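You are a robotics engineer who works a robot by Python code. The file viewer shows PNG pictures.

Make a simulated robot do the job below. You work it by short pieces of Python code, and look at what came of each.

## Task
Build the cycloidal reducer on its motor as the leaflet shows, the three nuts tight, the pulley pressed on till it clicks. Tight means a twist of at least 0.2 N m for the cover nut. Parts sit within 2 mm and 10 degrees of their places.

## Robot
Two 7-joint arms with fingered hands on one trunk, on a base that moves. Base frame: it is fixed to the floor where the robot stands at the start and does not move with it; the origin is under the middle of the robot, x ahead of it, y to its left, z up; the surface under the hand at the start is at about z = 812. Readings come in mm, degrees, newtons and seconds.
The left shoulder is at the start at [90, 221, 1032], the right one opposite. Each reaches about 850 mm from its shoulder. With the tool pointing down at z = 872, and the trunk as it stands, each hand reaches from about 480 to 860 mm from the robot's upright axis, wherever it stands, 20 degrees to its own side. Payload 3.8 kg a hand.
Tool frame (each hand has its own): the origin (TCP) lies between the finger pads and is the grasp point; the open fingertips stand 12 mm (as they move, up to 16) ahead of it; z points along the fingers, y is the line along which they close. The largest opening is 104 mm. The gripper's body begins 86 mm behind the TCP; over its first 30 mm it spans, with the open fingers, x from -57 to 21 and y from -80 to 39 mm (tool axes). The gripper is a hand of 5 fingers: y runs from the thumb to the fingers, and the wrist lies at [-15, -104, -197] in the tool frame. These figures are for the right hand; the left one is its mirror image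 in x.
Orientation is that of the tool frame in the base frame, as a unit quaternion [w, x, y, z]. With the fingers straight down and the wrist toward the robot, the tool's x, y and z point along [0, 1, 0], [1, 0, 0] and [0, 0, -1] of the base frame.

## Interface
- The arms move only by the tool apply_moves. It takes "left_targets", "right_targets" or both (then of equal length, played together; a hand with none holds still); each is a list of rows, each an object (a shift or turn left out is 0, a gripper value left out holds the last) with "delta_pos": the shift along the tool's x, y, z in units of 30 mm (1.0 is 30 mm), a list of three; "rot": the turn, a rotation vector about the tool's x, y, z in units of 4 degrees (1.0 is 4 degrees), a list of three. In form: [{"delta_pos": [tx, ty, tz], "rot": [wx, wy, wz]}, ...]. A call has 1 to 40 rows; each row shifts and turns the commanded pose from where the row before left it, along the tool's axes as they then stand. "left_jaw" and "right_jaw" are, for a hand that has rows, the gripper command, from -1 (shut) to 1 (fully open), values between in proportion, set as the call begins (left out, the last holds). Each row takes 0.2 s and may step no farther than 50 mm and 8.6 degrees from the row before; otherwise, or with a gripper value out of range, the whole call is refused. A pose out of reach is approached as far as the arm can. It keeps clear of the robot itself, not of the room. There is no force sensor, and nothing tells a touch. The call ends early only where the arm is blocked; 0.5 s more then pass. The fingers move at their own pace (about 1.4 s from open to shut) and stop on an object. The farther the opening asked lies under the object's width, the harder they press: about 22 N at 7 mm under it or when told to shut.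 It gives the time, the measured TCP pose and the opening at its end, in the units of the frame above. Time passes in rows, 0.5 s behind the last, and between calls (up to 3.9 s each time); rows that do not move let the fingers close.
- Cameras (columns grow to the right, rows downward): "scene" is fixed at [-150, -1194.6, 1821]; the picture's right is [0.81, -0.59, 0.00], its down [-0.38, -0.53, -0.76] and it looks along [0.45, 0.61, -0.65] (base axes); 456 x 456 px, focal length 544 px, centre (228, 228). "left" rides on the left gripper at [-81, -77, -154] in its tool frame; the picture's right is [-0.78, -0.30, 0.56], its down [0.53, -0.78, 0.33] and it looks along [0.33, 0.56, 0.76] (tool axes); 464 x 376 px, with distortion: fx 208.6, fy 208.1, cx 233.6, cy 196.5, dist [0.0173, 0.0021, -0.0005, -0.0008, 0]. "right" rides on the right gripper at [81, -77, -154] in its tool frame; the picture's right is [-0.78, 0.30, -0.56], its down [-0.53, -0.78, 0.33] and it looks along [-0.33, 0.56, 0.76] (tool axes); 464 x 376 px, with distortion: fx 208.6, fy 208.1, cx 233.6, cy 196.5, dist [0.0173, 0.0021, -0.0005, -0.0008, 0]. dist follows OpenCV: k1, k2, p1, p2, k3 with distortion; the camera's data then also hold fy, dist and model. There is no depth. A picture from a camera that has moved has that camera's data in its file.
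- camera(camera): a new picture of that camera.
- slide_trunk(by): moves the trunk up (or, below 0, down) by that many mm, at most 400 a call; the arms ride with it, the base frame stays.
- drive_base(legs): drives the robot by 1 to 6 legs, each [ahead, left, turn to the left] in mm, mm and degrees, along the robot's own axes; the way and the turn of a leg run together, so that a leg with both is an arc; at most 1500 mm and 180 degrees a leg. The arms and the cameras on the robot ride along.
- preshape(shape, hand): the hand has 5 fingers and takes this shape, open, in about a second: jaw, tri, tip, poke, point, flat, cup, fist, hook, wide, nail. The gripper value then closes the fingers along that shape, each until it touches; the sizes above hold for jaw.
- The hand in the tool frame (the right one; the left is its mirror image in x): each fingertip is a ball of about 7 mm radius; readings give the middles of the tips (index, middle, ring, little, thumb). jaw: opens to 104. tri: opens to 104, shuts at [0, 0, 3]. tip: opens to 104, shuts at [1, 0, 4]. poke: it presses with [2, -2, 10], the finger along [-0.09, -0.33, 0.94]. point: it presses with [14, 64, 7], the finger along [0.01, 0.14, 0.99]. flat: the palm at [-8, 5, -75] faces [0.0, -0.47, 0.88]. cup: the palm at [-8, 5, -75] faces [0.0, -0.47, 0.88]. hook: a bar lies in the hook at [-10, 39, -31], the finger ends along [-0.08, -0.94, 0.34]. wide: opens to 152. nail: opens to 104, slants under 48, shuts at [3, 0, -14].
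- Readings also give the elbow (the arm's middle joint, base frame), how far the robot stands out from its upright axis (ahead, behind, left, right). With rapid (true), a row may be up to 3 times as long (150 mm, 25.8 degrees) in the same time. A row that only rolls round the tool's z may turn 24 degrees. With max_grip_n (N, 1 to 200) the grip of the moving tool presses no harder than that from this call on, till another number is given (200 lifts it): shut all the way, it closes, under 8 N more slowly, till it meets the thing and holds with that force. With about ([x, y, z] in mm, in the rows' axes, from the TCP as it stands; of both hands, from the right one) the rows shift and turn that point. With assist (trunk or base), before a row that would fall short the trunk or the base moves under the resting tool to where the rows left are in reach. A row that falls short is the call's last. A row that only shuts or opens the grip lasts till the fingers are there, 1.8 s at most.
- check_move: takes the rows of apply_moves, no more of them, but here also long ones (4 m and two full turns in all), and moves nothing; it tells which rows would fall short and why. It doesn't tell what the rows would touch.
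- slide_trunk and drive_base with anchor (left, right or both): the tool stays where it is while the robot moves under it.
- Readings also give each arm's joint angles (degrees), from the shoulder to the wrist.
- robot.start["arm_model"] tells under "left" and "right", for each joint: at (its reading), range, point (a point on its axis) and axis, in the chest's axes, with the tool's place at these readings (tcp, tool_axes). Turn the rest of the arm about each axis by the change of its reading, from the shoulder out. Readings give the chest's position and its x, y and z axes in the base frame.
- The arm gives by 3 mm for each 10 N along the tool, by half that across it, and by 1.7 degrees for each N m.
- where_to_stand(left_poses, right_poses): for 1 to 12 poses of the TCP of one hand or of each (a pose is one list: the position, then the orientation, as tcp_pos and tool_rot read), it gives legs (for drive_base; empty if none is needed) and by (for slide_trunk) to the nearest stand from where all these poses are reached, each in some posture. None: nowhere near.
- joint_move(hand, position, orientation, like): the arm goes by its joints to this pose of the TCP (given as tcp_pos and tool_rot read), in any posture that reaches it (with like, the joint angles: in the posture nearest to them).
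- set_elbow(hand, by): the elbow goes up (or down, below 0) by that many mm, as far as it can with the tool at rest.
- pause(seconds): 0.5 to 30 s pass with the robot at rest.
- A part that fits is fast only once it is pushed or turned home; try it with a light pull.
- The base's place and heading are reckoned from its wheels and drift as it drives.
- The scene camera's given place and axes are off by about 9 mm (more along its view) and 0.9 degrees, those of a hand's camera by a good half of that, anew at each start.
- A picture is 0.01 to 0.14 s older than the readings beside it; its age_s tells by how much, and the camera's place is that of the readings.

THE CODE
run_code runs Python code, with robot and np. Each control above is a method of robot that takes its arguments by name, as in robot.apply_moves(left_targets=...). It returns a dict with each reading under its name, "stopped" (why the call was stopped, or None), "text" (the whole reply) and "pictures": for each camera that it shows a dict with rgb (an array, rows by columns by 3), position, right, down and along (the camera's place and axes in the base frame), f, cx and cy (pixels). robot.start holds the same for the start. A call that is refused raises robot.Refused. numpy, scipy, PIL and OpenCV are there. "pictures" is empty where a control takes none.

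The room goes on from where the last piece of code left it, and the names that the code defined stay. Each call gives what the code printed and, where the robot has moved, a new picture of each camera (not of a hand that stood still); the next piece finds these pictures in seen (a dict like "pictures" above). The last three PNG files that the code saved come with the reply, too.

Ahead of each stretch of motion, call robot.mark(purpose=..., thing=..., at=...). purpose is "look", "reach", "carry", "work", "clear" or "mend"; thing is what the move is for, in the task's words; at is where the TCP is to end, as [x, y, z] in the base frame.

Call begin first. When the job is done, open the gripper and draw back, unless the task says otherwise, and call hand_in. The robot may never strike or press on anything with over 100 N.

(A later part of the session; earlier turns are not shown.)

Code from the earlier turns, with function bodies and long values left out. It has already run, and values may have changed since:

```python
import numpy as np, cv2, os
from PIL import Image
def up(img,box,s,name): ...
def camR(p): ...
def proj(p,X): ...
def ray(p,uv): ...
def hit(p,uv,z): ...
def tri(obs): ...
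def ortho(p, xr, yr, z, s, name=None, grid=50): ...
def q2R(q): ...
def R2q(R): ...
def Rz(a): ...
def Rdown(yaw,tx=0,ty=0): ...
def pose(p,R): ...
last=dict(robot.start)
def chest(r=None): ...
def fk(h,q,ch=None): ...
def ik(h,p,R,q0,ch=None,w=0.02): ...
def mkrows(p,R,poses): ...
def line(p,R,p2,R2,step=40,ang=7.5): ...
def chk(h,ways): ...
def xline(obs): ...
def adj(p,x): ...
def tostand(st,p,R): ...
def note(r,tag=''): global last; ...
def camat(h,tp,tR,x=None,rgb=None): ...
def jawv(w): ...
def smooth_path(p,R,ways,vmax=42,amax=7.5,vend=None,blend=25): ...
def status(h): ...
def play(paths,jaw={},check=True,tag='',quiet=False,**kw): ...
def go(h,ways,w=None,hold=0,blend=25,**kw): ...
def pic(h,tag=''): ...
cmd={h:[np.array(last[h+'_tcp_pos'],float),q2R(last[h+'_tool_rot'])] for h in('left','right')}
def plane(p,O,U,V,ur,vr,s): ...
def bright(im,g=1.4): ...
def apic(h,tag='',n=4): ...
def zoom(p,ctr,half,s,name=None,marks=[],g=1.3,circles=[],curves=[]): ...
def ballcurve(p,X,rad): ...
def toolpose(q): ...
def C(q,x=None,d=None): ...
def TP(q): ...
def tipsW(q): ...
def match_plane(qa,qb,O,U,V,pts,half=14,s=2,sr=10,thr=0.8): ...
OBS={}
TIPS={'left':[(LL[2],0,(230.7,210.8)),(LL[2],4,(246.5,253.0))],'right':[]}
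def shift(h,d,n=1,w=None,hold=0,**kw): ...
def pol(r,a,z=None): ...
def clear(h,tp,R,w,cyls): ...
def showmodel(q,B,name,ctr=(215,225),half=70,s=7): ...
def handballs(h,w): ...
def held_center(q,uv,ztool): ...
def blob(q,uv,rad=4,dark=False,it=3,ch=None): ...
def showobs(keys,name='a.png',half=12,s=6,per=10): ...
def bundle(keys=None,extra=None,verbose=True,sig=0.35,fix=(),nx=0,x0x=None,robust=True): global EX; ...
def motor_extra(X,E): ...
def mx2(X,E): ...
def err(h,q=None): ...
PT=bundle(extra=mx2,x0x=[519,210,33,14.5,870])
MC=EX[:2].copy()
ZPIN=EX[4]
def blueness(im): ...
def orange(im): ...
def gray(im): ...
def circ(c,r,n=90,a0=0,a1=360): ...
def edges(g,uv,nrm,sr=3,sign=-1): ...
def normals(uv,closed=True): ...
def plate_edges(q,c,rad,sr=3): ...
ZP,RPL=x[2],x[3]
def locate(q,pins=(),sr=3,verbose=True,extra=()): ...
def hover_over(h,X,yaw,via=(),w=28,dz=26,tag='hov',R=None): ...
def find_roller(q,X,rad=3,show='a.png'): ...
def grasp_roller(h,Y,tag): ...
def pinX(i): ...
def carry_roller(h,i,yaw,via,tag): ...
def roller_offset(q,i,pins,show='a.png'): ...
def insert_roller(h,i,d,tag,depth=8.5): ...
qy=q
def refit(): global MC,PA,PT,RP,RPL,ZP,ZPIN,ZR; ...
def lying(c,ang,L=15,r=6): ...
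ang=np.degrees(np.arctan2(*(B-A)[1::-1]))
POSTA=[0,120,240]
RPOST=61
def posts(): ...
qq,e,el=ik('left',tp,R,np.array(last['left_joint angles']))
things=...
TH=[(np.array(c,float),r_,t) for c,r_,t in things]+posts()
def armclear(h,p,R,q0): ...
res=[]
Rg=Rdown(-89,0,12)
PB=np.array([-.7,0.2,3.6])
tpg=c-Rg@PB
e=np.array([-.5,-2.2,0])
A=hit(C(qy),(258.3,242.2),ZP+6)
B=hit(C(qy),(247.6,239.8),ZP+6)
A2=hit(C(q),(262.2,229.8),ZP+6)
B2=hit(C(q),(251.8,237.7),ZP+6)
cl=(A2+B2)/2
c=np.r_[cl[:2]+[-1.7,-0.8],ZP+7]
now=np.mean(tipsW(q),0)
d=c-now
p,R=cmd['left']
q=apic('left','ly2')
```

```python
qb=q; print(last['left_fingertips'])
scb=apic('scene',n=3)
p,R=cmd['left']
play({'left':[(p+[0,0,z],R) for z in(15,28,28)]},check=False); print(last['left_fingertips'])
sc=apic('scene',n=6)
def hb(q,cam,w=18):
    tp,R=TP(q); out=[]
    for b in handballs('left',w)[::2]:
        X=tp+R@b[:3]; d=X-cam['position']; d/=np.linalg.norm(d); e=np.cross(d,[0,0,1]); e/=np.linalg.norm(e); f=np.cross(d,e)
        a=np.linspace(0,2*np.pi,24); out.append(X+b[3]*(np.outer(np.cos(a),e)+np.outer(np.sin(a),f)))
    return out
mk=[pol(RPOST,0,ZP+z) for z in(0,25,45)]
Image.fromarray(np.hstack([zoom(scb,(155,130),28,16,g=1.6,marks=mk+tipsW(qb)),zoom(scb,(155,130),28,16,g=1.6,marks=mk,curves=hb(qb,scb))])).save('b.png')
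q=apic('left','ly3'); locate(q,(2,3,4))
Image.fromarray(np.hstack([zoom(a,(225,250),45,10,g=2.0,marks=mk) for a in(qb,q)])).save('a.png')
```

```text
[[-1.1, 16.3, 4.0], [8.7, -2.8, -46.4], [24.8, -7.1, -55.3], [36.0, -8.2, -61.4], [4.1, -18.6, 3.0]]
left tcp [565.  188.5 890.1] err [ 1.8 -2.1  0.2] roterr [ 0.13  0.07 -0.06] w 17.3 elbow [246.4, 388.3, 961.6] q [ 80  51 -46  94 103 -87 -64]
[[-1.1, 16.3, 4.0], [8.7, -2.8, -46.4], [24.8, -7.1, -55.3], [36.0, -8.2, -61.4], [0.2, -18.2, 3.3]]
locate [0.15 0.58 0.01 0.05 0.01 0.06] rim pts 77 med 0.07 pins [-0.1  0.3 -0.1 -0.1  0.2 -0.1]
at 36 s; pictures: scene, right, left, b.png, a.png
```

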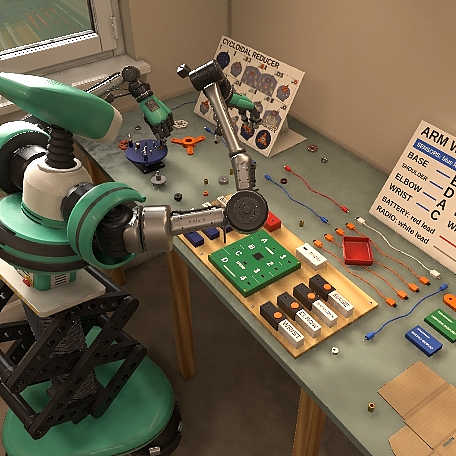

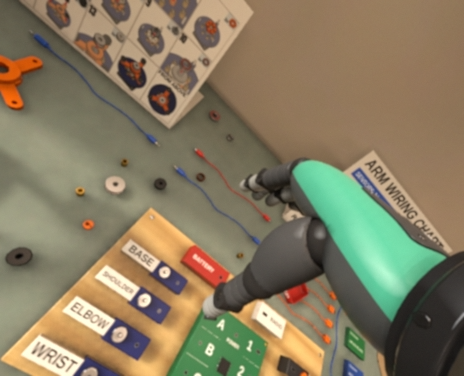

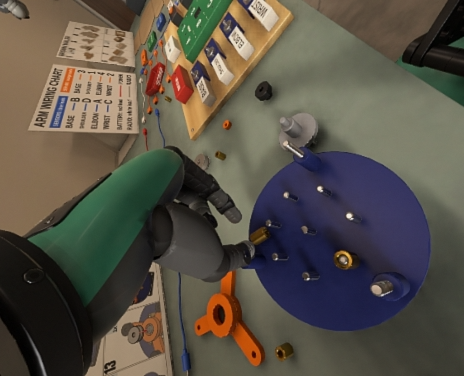

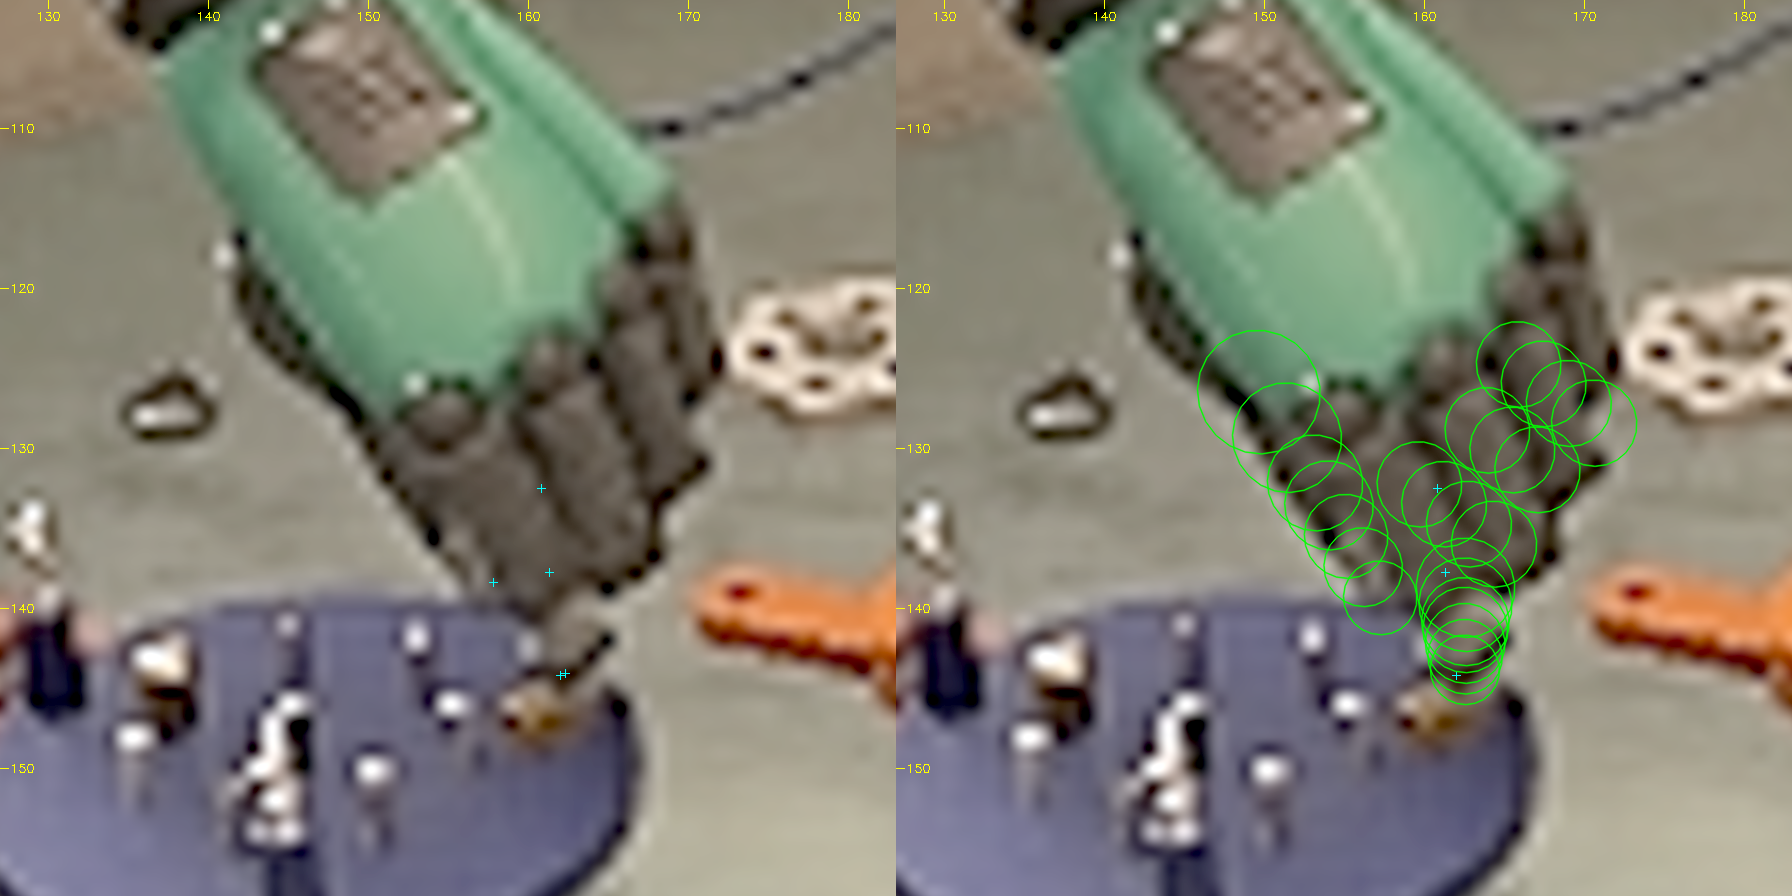

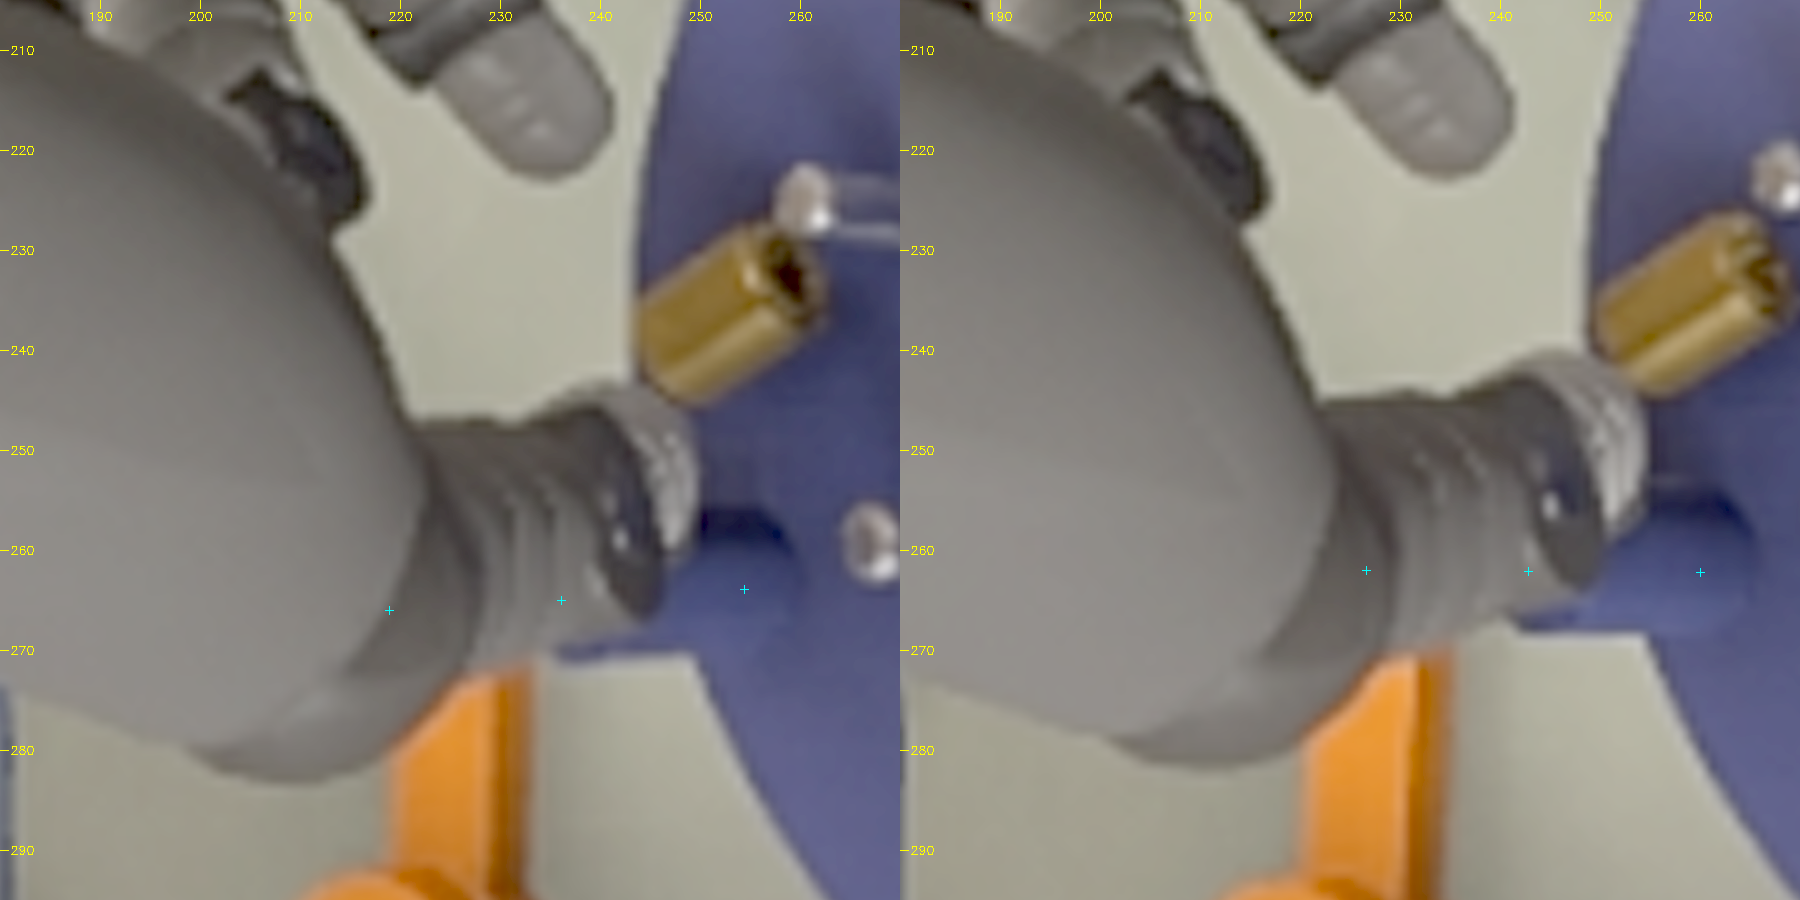

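```python
def rerr(h): return np.array(last[h+'_tcp_pos'])-cmd[h][0]
def guarded(h,steps,e0=None,tol=2.5,first=None,verbose=True):
    """go down by the steps; stop when the hand lags by tol"""
    e0=rerr(h)[2] if e0 is None else e0
    for i,s in enumerate(steps):
        d=np.array([0,0,-s],float)
        if i==0 and first is not None: d[:2]=first
        shift(h,d,n=int(np.ceil(abs(s)/5)),quiet=True)
        e=rerr(h); t=last[h+'_fingertips']
        if verbose: print('z',last[h+'_tcp_pos'],'err',e.round(1),'idx',t[0],'th',t[4])
        if e[2]-e0>tol: return e[2]-e0
    return 0
tips=tipsW(q); print(tips)
d=np.array([cl[0]-4.2,205.4])-tips[1][:2]; print(d)
lag=guarded('left',[4,5,5,4],e0=0.3,first=d)
q=apic('left','ly4'); locate(q,(2,3,4)); print(lag,tipsW(q))
zoom(q,(245,235),35,14,'a.png',curves=lying(cl,ang)+[ballcurve(q,X,7) for X in tipsW(q)],marks=[pinX(k) for k in range(7)],g=1.7)
```

```text
[array([564.93831226, 174.07058774, 886.22373687]), array([565.45992124, 208.58266027, 887.26044982])]
[-4.14902912 -3.18266027]
z [559.8, 187.3, 886.5] err [ 0.7 -0.1  0.6] idx [-1.1, 16.3, 4.0] th [0.2, -18.2, 3.3]
z [560.4, 186.2, 881.1] err [ 1.3 -1.2  0.2] idx [-1.1, 16.3, 4.0] th [0.2, -18.2, 3.3]
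z [560.1, 187.6, 875.1] err [ 1.   0.2 -0.8] idx [-1.1, 16.3, 4.0] th [0.2, -18.2, 3.3]
z [558.8, 187.2, 871.0] err [-0.3 -0.2 -0.9] idx [-1.1, 16.3, 4.0] th [0.2, -18.2, 3.3]
locate [-0.27  0.51  0.15  0.01 -0.03  0.03] rim pts 66 med 0.09 pins [-0.1  0.1 -0.  -0.1  0.3 -0.1]
0 [array([558.9072117 , 171.32126008, 867.22969193]), array([559.44001856, 205.83318611, 868.26558683])]
at 39 s; pictures: scene, left, a.png
```

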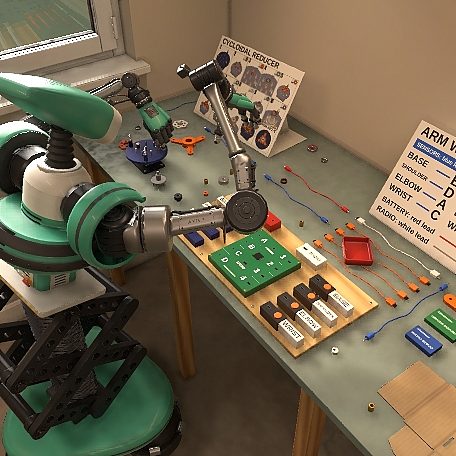

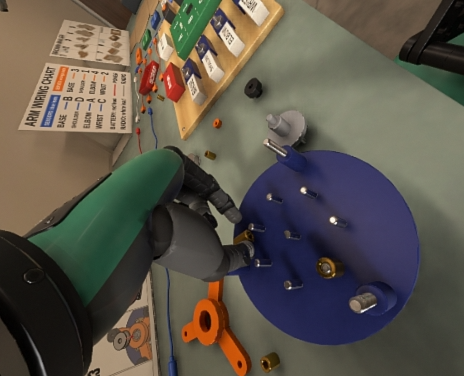

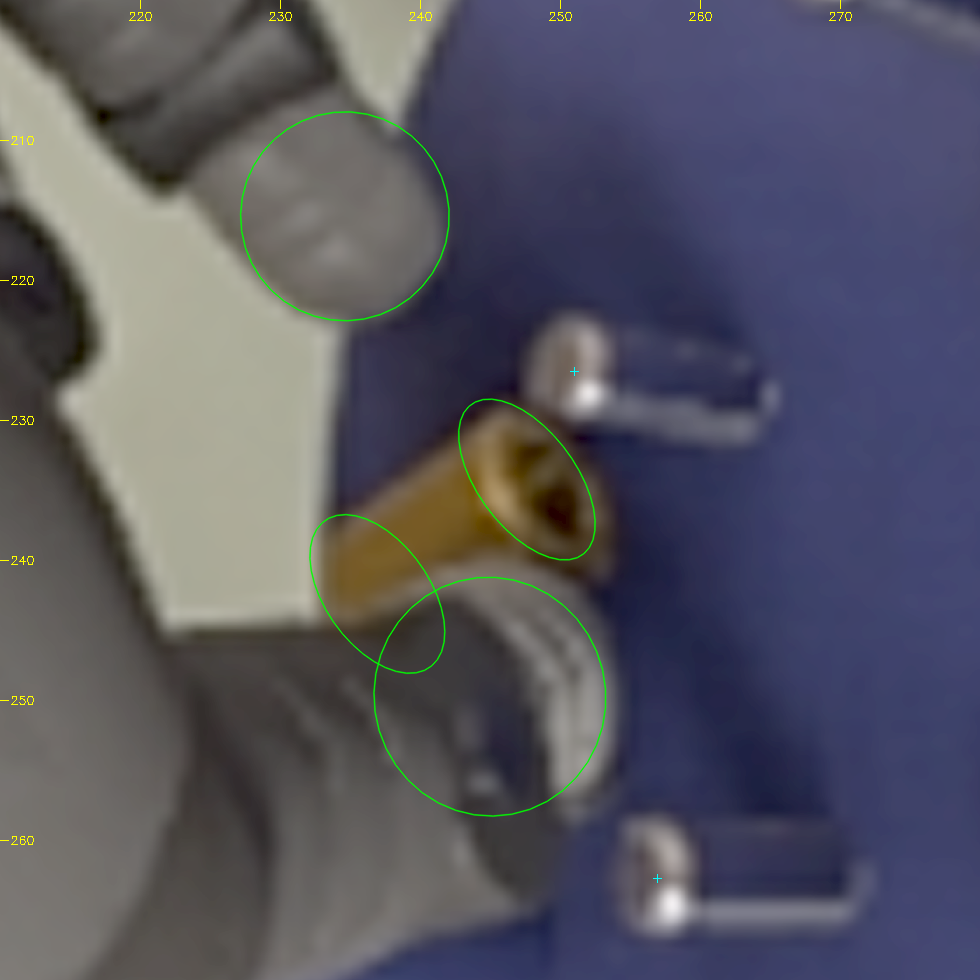

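```python
lag=guarded('left',[3,2.5,2,1.5],e0=-0.5,first=[2.2,0],tol=1.6)
q=apic('left','ly5'); locate(q,(2,3,4)); print(lag,tipsW(q),err('left'))
zoom(q,(245,235),35,14,'a.png',curves=lying(cl,ang)+[ballcurve(q,X,7) for X in tipsW(q)],marks=[pinX(k) for k in range(7)],g=1.7)
```

```text
z [561.5, 186.3, 869.4] err [ 0.2 -1.1  0.5] idx [-1.1, 16.3, 4.0] th [0.2, -18.2, 3.3]
z [561.7, 187.5, 866.3] err [ 0.4  0.1 -0.1] idx [-0.3, 16.1, 4.2] th [0.2, -18.2, 3.3]
z [560.5, 187.6, 866.3] err [-0.8  0.2  1.9] idx [-0.4, 17.6, 4.0] th [0.2, -18.2, 3.3]
locate [ 0.36 -0.09  0.07 -0.02 -0.04  0.04] rim pts 65 med 0.09 pins [-0.4  0.2  0.  -0.   0.3 -0. ]
2.369357081650378 [array([561.6321886 , 169.416986  , 862.69597346]), array([561.41028338, 205.2186312 , 863.52238708])] [-0.41425717 -0.37745189  2.26874987]
at 41 s; pictures: scene, left, a.png
```

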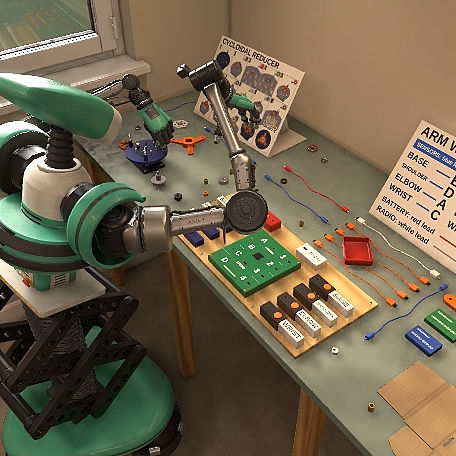

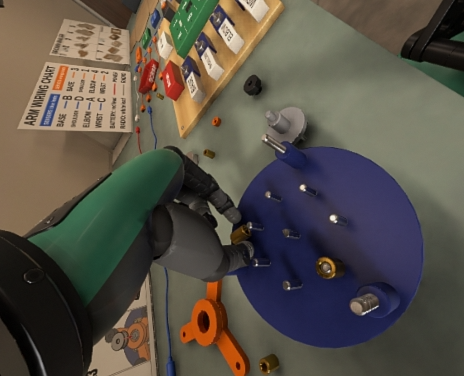

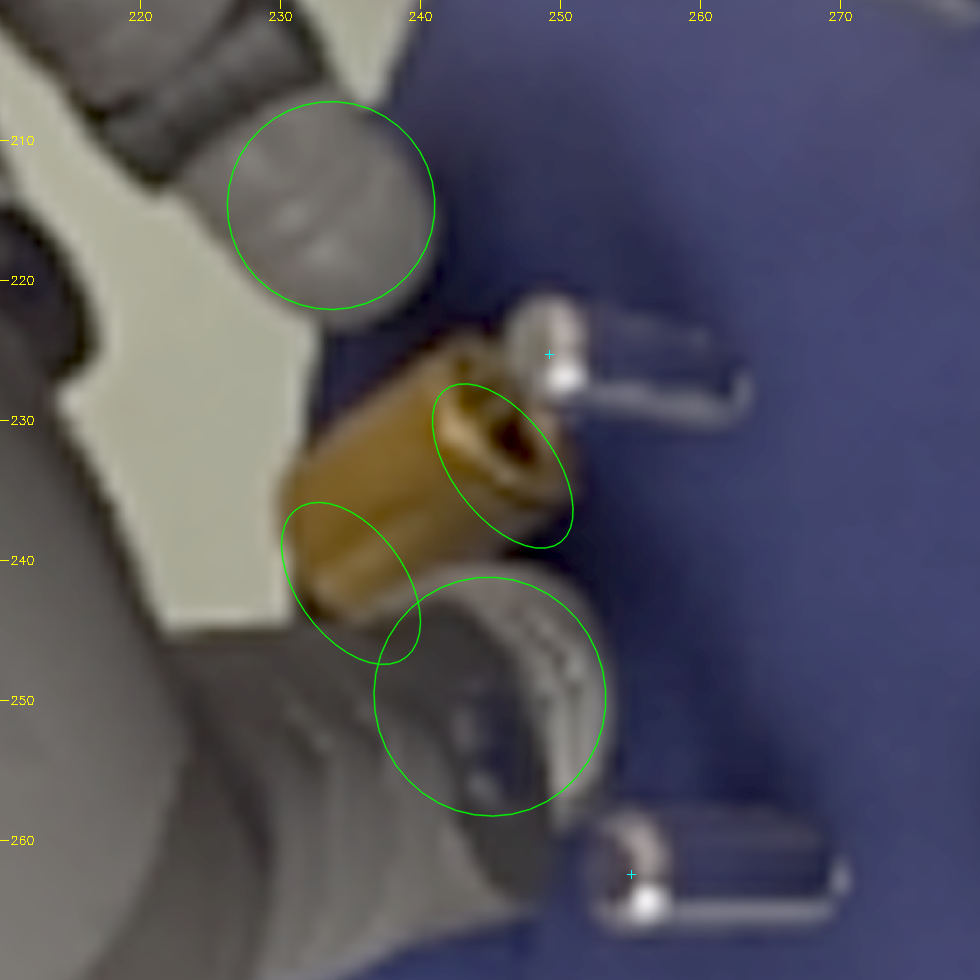

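```python
shift('left',(0.5,0.8,0),w=0,hold=4,max_grip_n=10); print(last['left_fingertips'])
qa=apic('left','ly6')
shift('left',(-1.5,0,9),n=2,hold=1); print(last['left_fingertips'])
qb_=apic('left','ly7')
Image.fromarray(np.hstack([zoom(a,(240,233),28,15,g=1.7) for a in(qa,qb_)])).save('a.png')
```

```text
left tcp [560.4 186.4 866.9] err [-1.4 -1.8  2.5] roterr [-0.   -0.17  0.15] w 5.2 elbow [239.5, 388.1, 951.1] q [ 77  52 -46  96 102 -84 -65]
[[-2.6, 10.2, 3.2], [8.2, -3.1, -52.5], [24.6, -7.1, -60.4], [35.8, -7.6, -65.6], [-0.1, -9.2, 3.0]]
left tcp [560.7 188.1 873.7] err [ 0.4 -0.1  0.3] roterr [ 0.13  0.07 -0.06] w 0.2 elbow [238.3, 388.9, 955.1] q [ 78  52 -45  96 102 -86 -65]
[[-2.3, 5.8, 3.8], [8.2, -3.9, -48.9], [25.0, -7.4, -57.3], [36.4, -8.0, -63.8], [-0.4, -6.0, 2.0]]
at 44 s; pictures: scene, left, a.png
```

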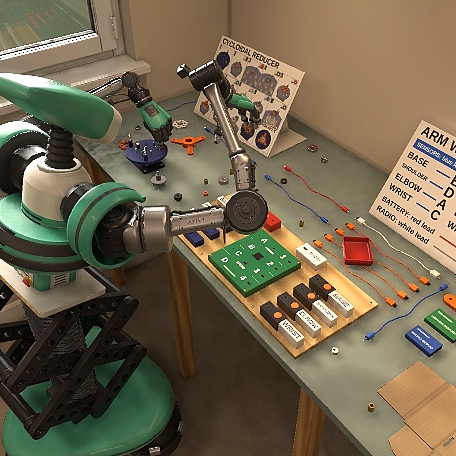

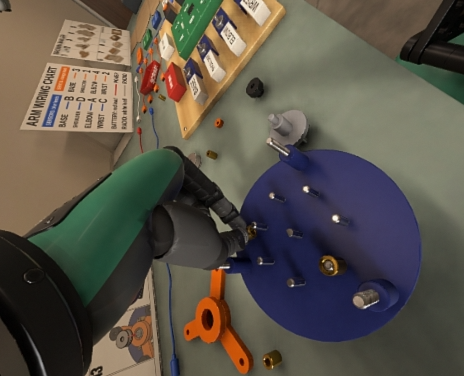

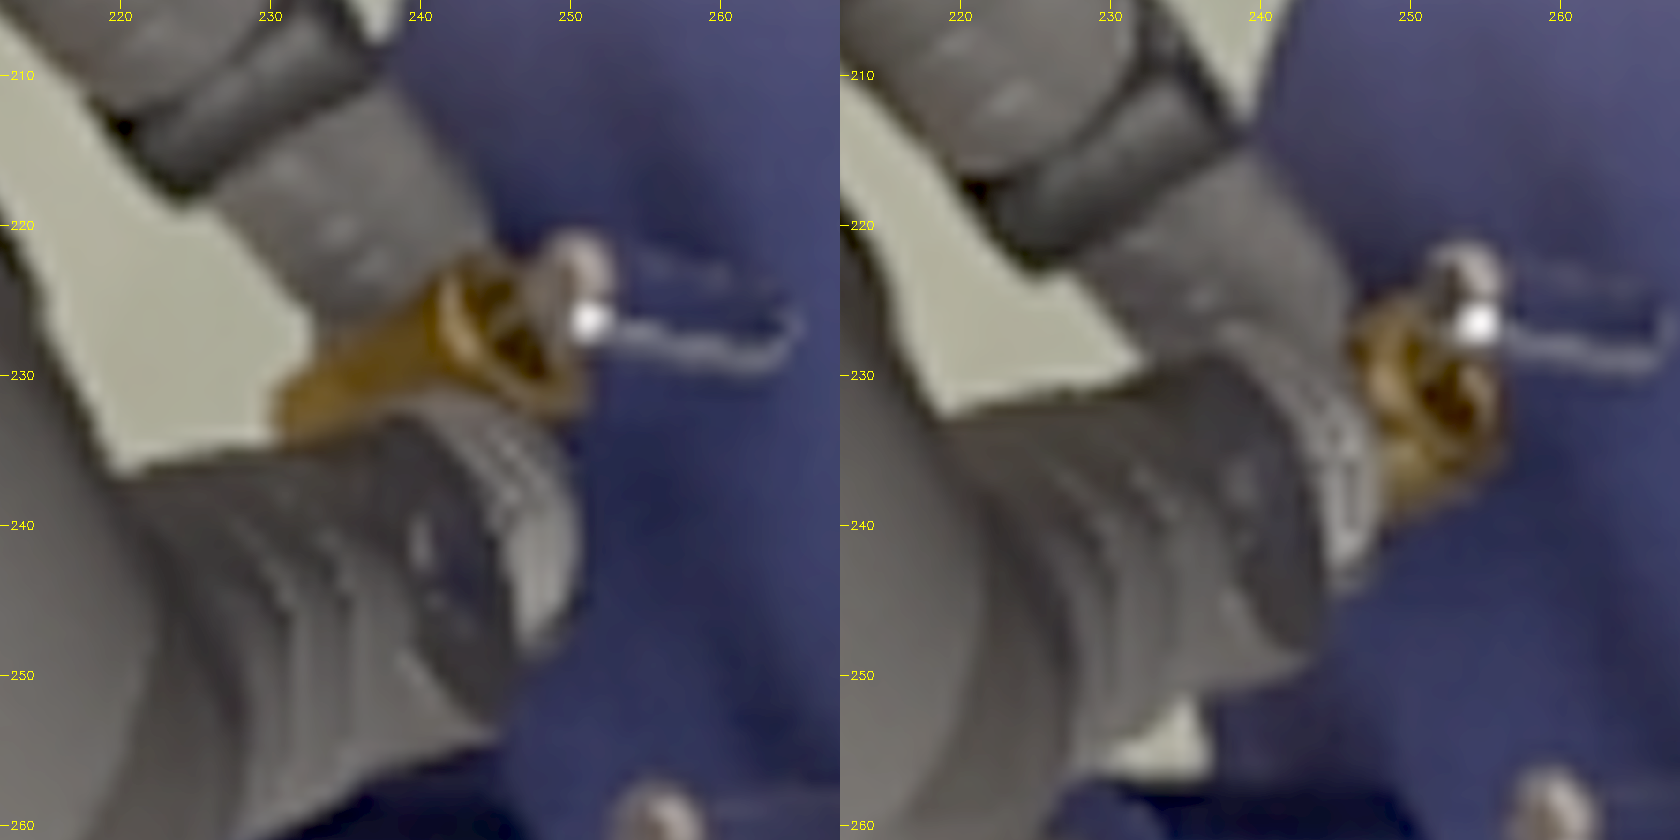

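```python
p,R=cmd['left']
play({'left':[(p+[-1,0,z],R) for z in(10,28,48,58)]},check=False)
r=robot.preshape(shape='nail',hand='left'); note(r); print(last['left_gripper_width'],last['left_fingertips'])
shift('left',(0,0,0),w=22,hold=3); print(last['left_fingertips'])
q=apic('left','n1'); locate(q,(2,3,4))
zoom(q,(235,235),65,8,'a.png',curves=lying(cl,ang)+[ballcurve(q,X,7) for X in tipsW(q)],marks=[pinX(k) for k in range(7)],g=1.7)
sc=apic('scene',n=6); zoom(sc,(155,125),32,16,'b.png',g=1.6,marks=tipsW(q))
```

```text
left tcp [559.5 188.8 930.6] err [ 0.2  0.6 -0.8] roterr [ 0.02  0.18 -0.08] w 0.2 elbow [254.4, 383.1, 973.8] q [ 84  50 -43  94 104 -92 -61]
94.3 [[0.5, 54.6, 4.5], [8.7, -3.8, -48.2], [25.0, -7.1, -57.0], [36.3, -7.6, -63.4], [-0.3, -56.3, 2.7]]
left tcp [559.6 188.8 930.4] err [ 0.3  0.6 -1. ] roterr [ 0.13  0.18 -0.06] w 22.2 elbow [254.4, 383.1, 973.8] q [ 84  50 -43  94 104 -92 -61]
[[-1.3, 17.6, -13.9], [8.3, -4.0, -46.4], [24.9, -6.5, -54.8], [36.1, -8.0, -62.1], [-2.2, -19.1, -15.2]]
locate [-0.13  0.4   0.12  0.11 -0.03  0.03] rim pts 81 med 0.08 pins [ 0.1  0.2 -0.  -0.1  0.  -0.1]
at 49 s; pictures: scene, left, a.png, b.png
```

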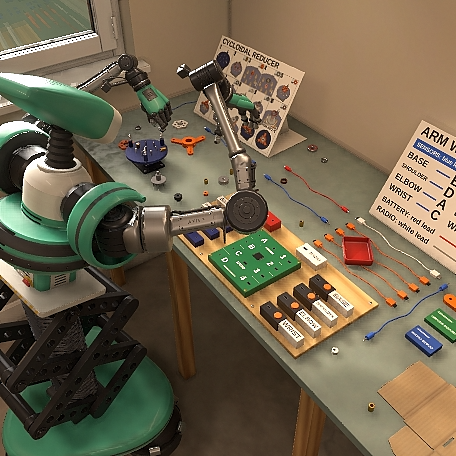

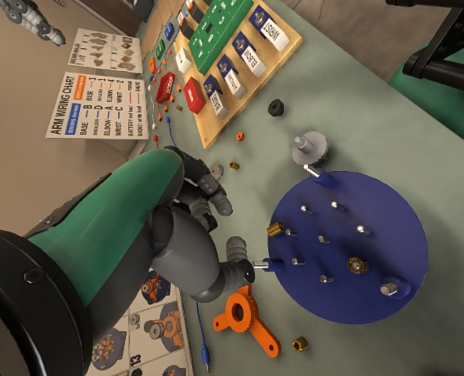

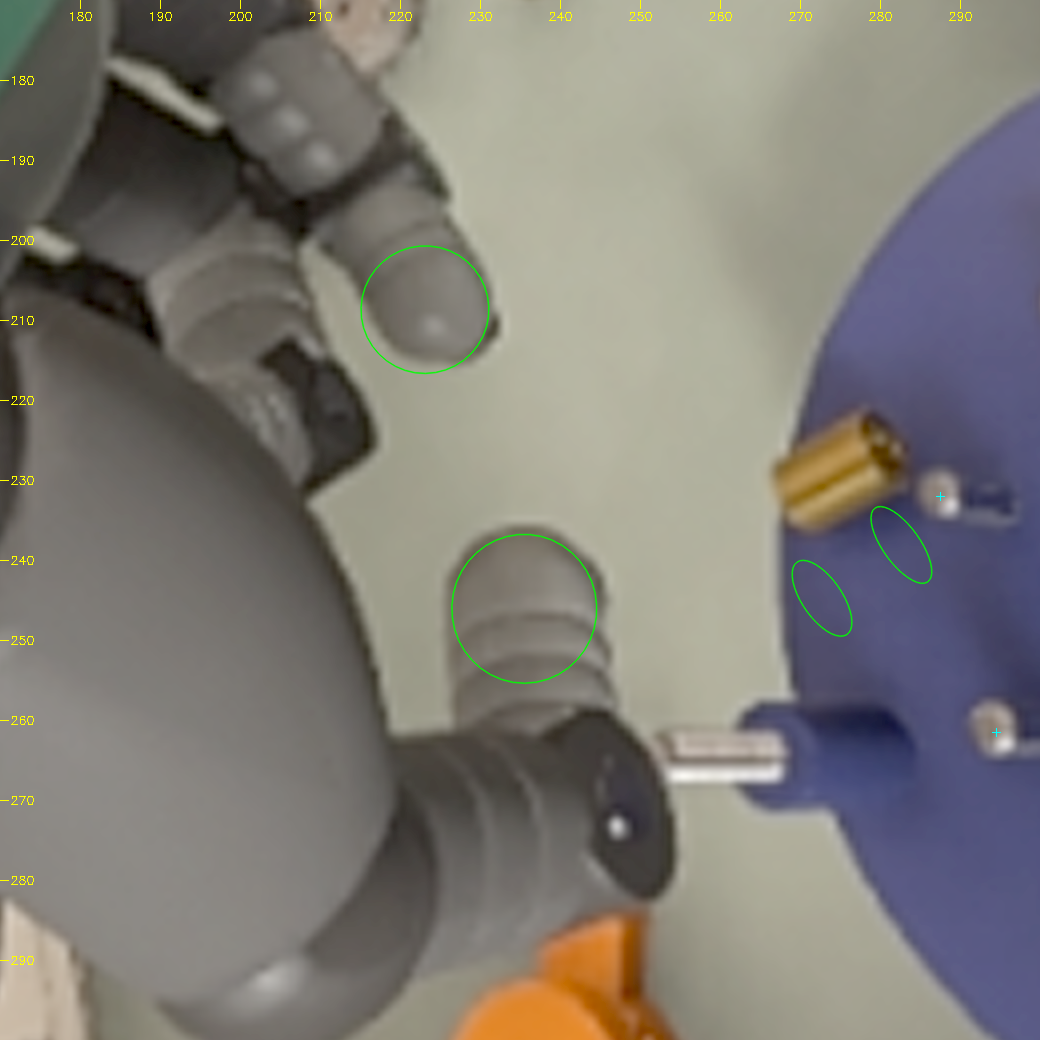

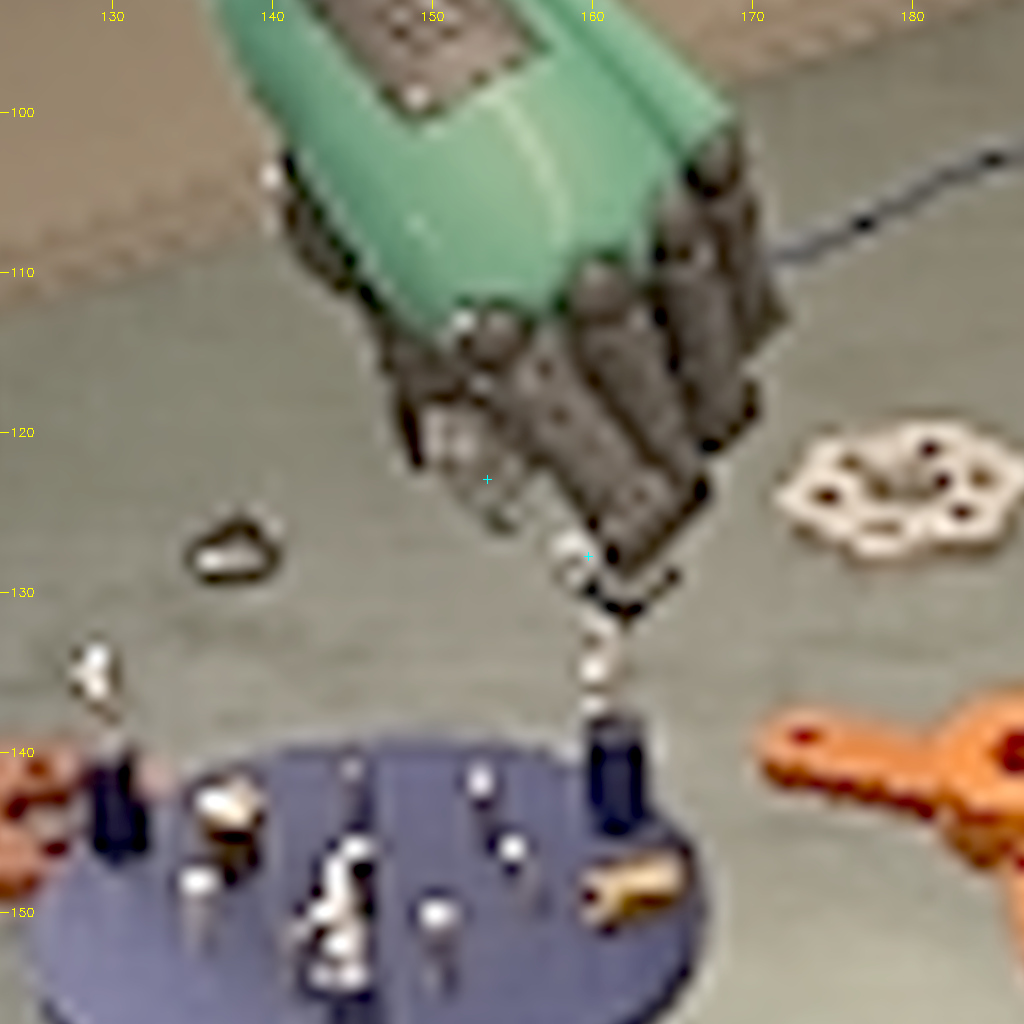

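```python
qn1=q
A=hit(C(q),(280.2,225.6),ZP+6.3); B=hit(C(q),(270.0,231.6),ZP+6.3); cl=(A+B)/2; ang=np.degrees(np.arctan2(*(B-A)[1::-1])); print(A,B,cl,ang,np.linalg.norm(A-B))
q2_=apic('left','n1b'); q2_['d']=q['d']
Image.fromarray(np.hstack([zoom(a,(275,229),16,22,curves=lying(cl,ang,r=6.3),g=1.6) for a in(q,q2_)])).save('a.png')
pins=[(pinX(i),3,ZPIN+2) for i in range(7)]
def posts(): return [(pol(RPOST,a),7,ZP+27) for a in POSTA]+[(pol(RPOST,a),3,ZP+48) for a in POSTA]
for y in(-10,0,8):
  for ty in (0,10,20):
    R=Rdown(y,0,ty); c=np.r_[cl[:2],ZP+9.8]; tp=c-R@np.array([-.5,0,3.6])
    print(y,ty,'post',round(clear('left',tp,R,26,posts()),1),'pins',round(clear('left',tp,R,26,pins),1))
```

```text
[554.10495947 177.26568066 859.26602216] [569.33201353 176.48311478 859.26602216] [561.7184865  176.87439772 859.26602216] -2.942020728026066 15.247150054353618
-10 0 post -0.1 pins 0.7
-10 10 post 6.9 pins 0.8
-10 20 post 15.7 pins 0.9
0 0 post -1.0 pins 4.1
0 10 post 6.3 pins 4.2
0 20 post 14.3 pins 4.3
8 0 post -3.5 pins 6.8
8 10 post 4.8 pins 6.9
8 20 post 12.9 pins 7.0
at 49 s; pictures: a.png
```

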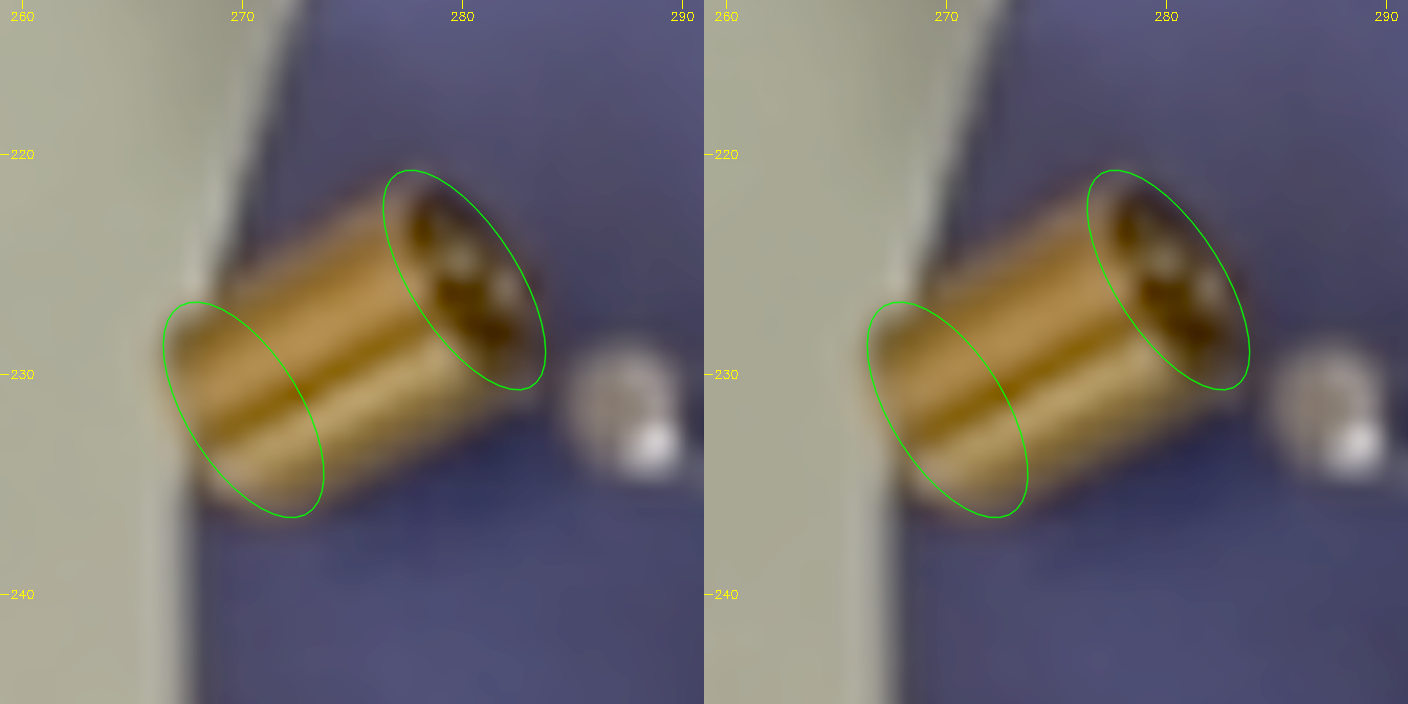

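```python
r=robot.preshape(shape='tip',hand='left'); note(r)
Rg=Rdown(0,0,9)
c=np.r_[cl[:2]+[0.3,0.2],ZP+9.8]; tpg=c-Rg@PB; print(tpg)
robot.mark(purpose='mend',thing='roller',at=list(tpg))
e=np.array([0,-1.5,0])
go('left',[(tpg-e+[0,0,62],Rg),(tpg-e+[0,0,22],Rg,18)],w=26,hold=2,blend=8)
q=apic('left','e1'); locate(q,(3,4))
zoom(q,(255,235),40,12,'a.png',curves=lying(cl,ang,r=6.3)+[ballcurve(q,X,7) for X in tipsW(q)],marks=[pinX(k) for k in range(7)],g=1.7)
print(TP(q)[0]-tpg,tipsW(q))
```

```text
[561.8184865  177.20261548 866.43120432]
left tcp [560.3 176.8 888.4] err [-1.5 -1.9 -0. ] roterr [ 0.01 -0.1   0.24] w 25.1 elbow [249.2, 391.1, 971.3] q [ 85  52 -56 120  52 -92  44]
locate [ 0.91 -1.31 -0.61  0.06  0.03  0.13] rim pts 19 med 0.19 pins [ 0.  -0.3  0.5 -0.1]
[-0.47978752 -1.55620193 21.75844401] [array([581.54666769, 176.70072953, 883.64031669]), array([540.44404415, 176.34571201, 884.91636541])]
at 53 s; pictures: scene, left, a.png
```

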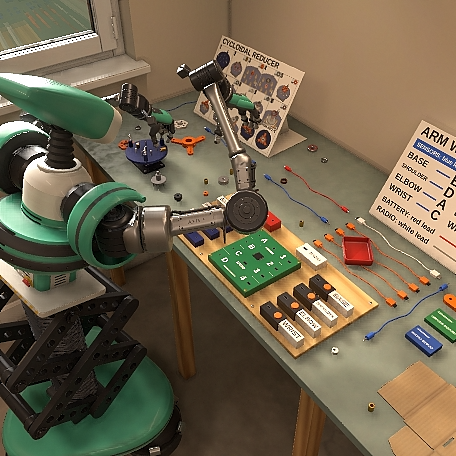

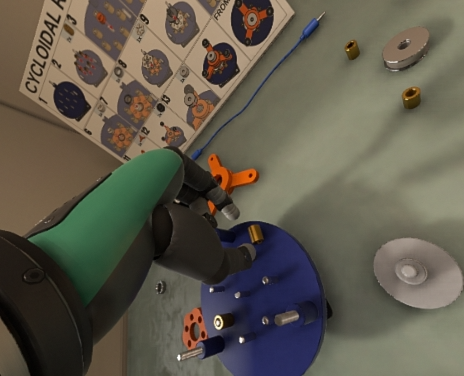

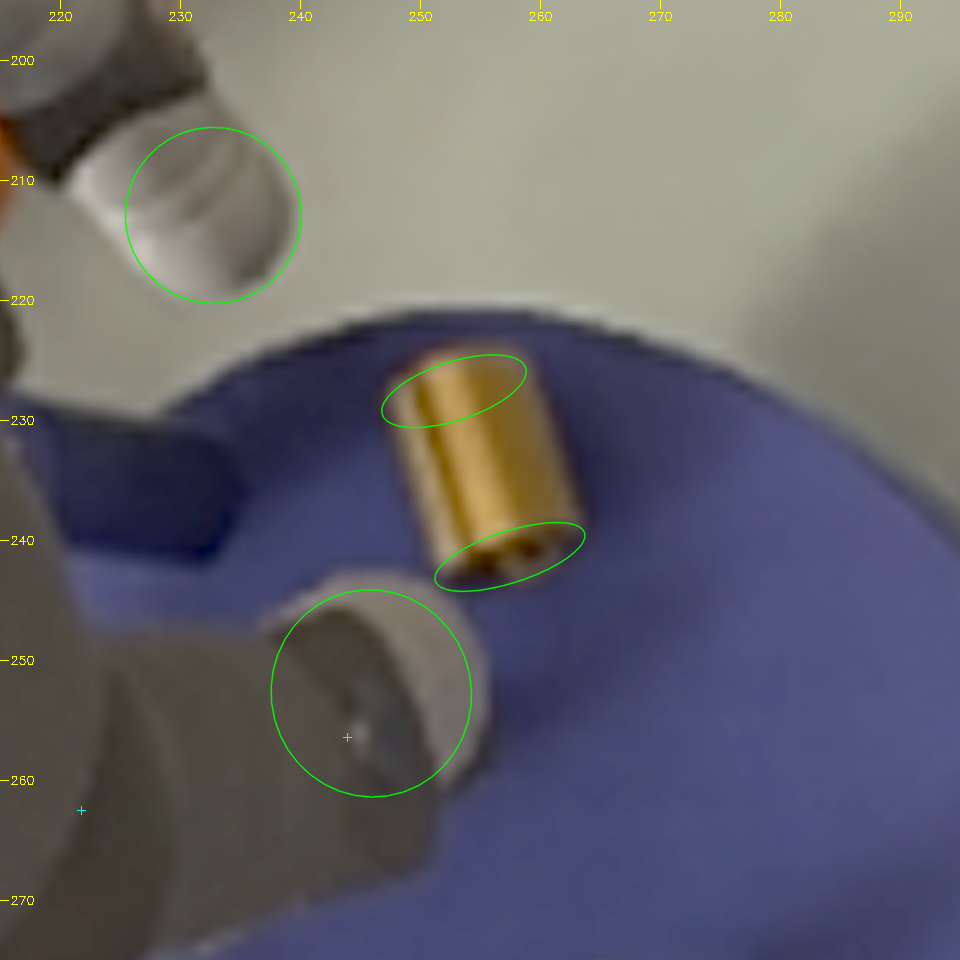

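```python
lag=guarded('left',[7,6,5,3],e0=-0.2,first=[1.0,-0.2],tol=2.0); print(lag)
q=apic('left','e2'); locate(q,(3,4)); print(tipsW(q))
zoom(q,(245,235),30,14,'a.png',curves=lying(cl,ang,r=6.3)+[ballcurve(q,X,7) for X in tipsW(q)],marks=[pinX(k) for k in range(7)],g=1.7)
```

```text
z [561.8, 176.5, 881.8] err [-1.  -2.   0.4] idx [0.2, 20.2, 4.7] th [0.3, -20.9, 3.3]
z [562.8, 176.4, 876.5] err [-0.  -2.1  1.1] idx [0.2, 20.2, 4.7] th [0.3, -20.9, 3.3]
z [561.2, 178.2, 870.5] err [-1.6 -0.3  0.1] idx [0.2, 20.2, 4.7] th [0.3, -20.9, 3.3]
z [561.9, 177.1, 869.2] err [-0.9 -1.4  1.8] idx [0.2, 20.2, 4.7] th [0.3, -20.9, 3.3]
0
locate [ 0.49 -1.   -0.77  0.09 -0.04  0.08] rim pts 14 med 0.12 pins [ 0.1 -0.1  0.2 -0.2]
[array([583.14950827, 177.65455433, 863.50167204]), array([542.04531601, 177.38256064, 864.74722346])]
at 56 s; pictures: scene, left, a.png
```

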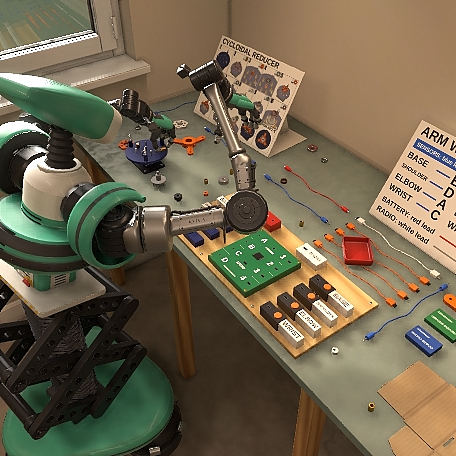

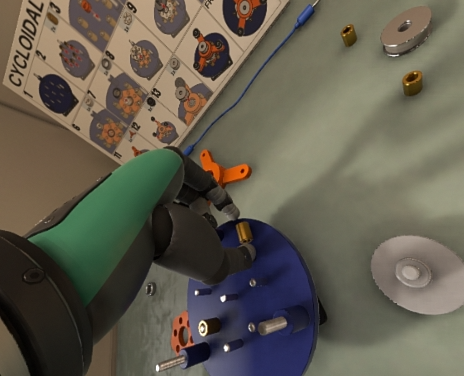

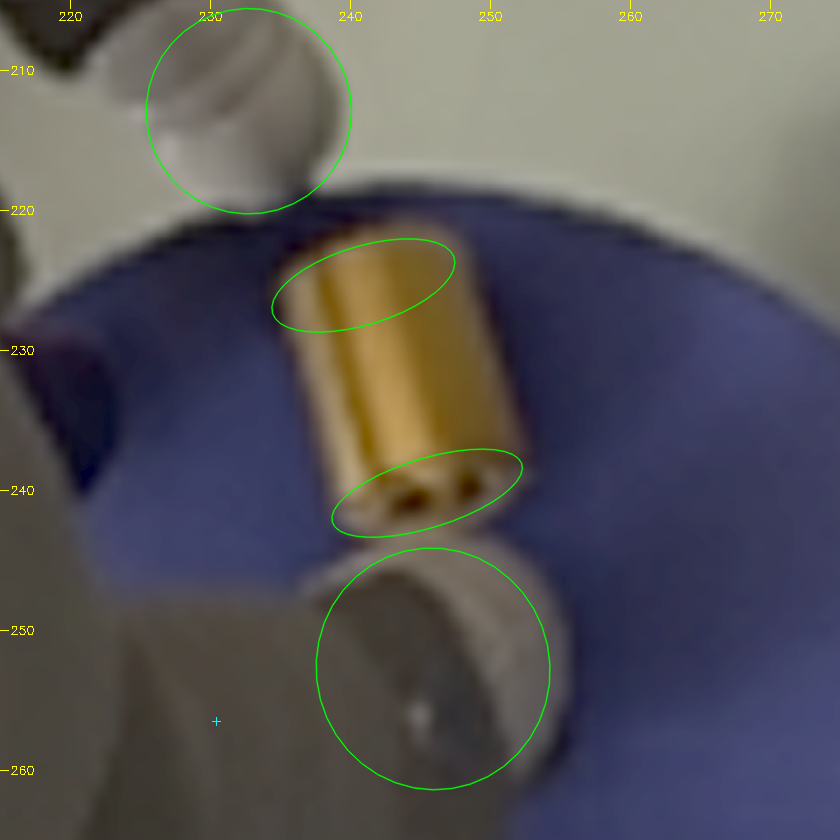

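```python
shift('left',(-0.3,-0.9,-1.5),w=0,hold=4,max_grip_n=6); print(last['left_fingertips'])
qa=apic('left','e3')
shift('left',(0,0,11),n=3,hold=1); print(last['left_fingertips'])
qb_=apic('left','e4')
Image.fromarray(np.hstack([zoom(a,(240,233),28,15,g=1.7) for a in(qa,qb_)])).save('a.png')
```

```text
left tcp [561.8 176.1 866.8] err [-0.7 -1.5  0.9] roterr [ 0.   -0.09  0.16] w 11.2 elbow [241.7, 391.9, 966.3] q [ 82  53 -57 121  50 -89  44]
[[-1.3, 13.7, 3.7], [8.7, -3.1, -51.6], [24.8, -6.7, -59.6], [36.1, -8.2, -66.2], [-0.5, -12.0, 3.0]]
left tcp [561.2 177.1 877.2] err [-1.3 -0.5  0.3] roterr [ 0.   -0.09  0.16] w 10.8 elbow [243.9, 392.4, 971.4] q [ 84  53 -58 121  52 -90  44]
[[0.5, 13.9, 3.9], [7.8, -2.7, -54.6], [25.0, -6.2, -61.1], [35.9, -7.9, -67.3], [-0.5, -12.0, 3.0]]
at 59 s; pictures: scene, left, a.png
```

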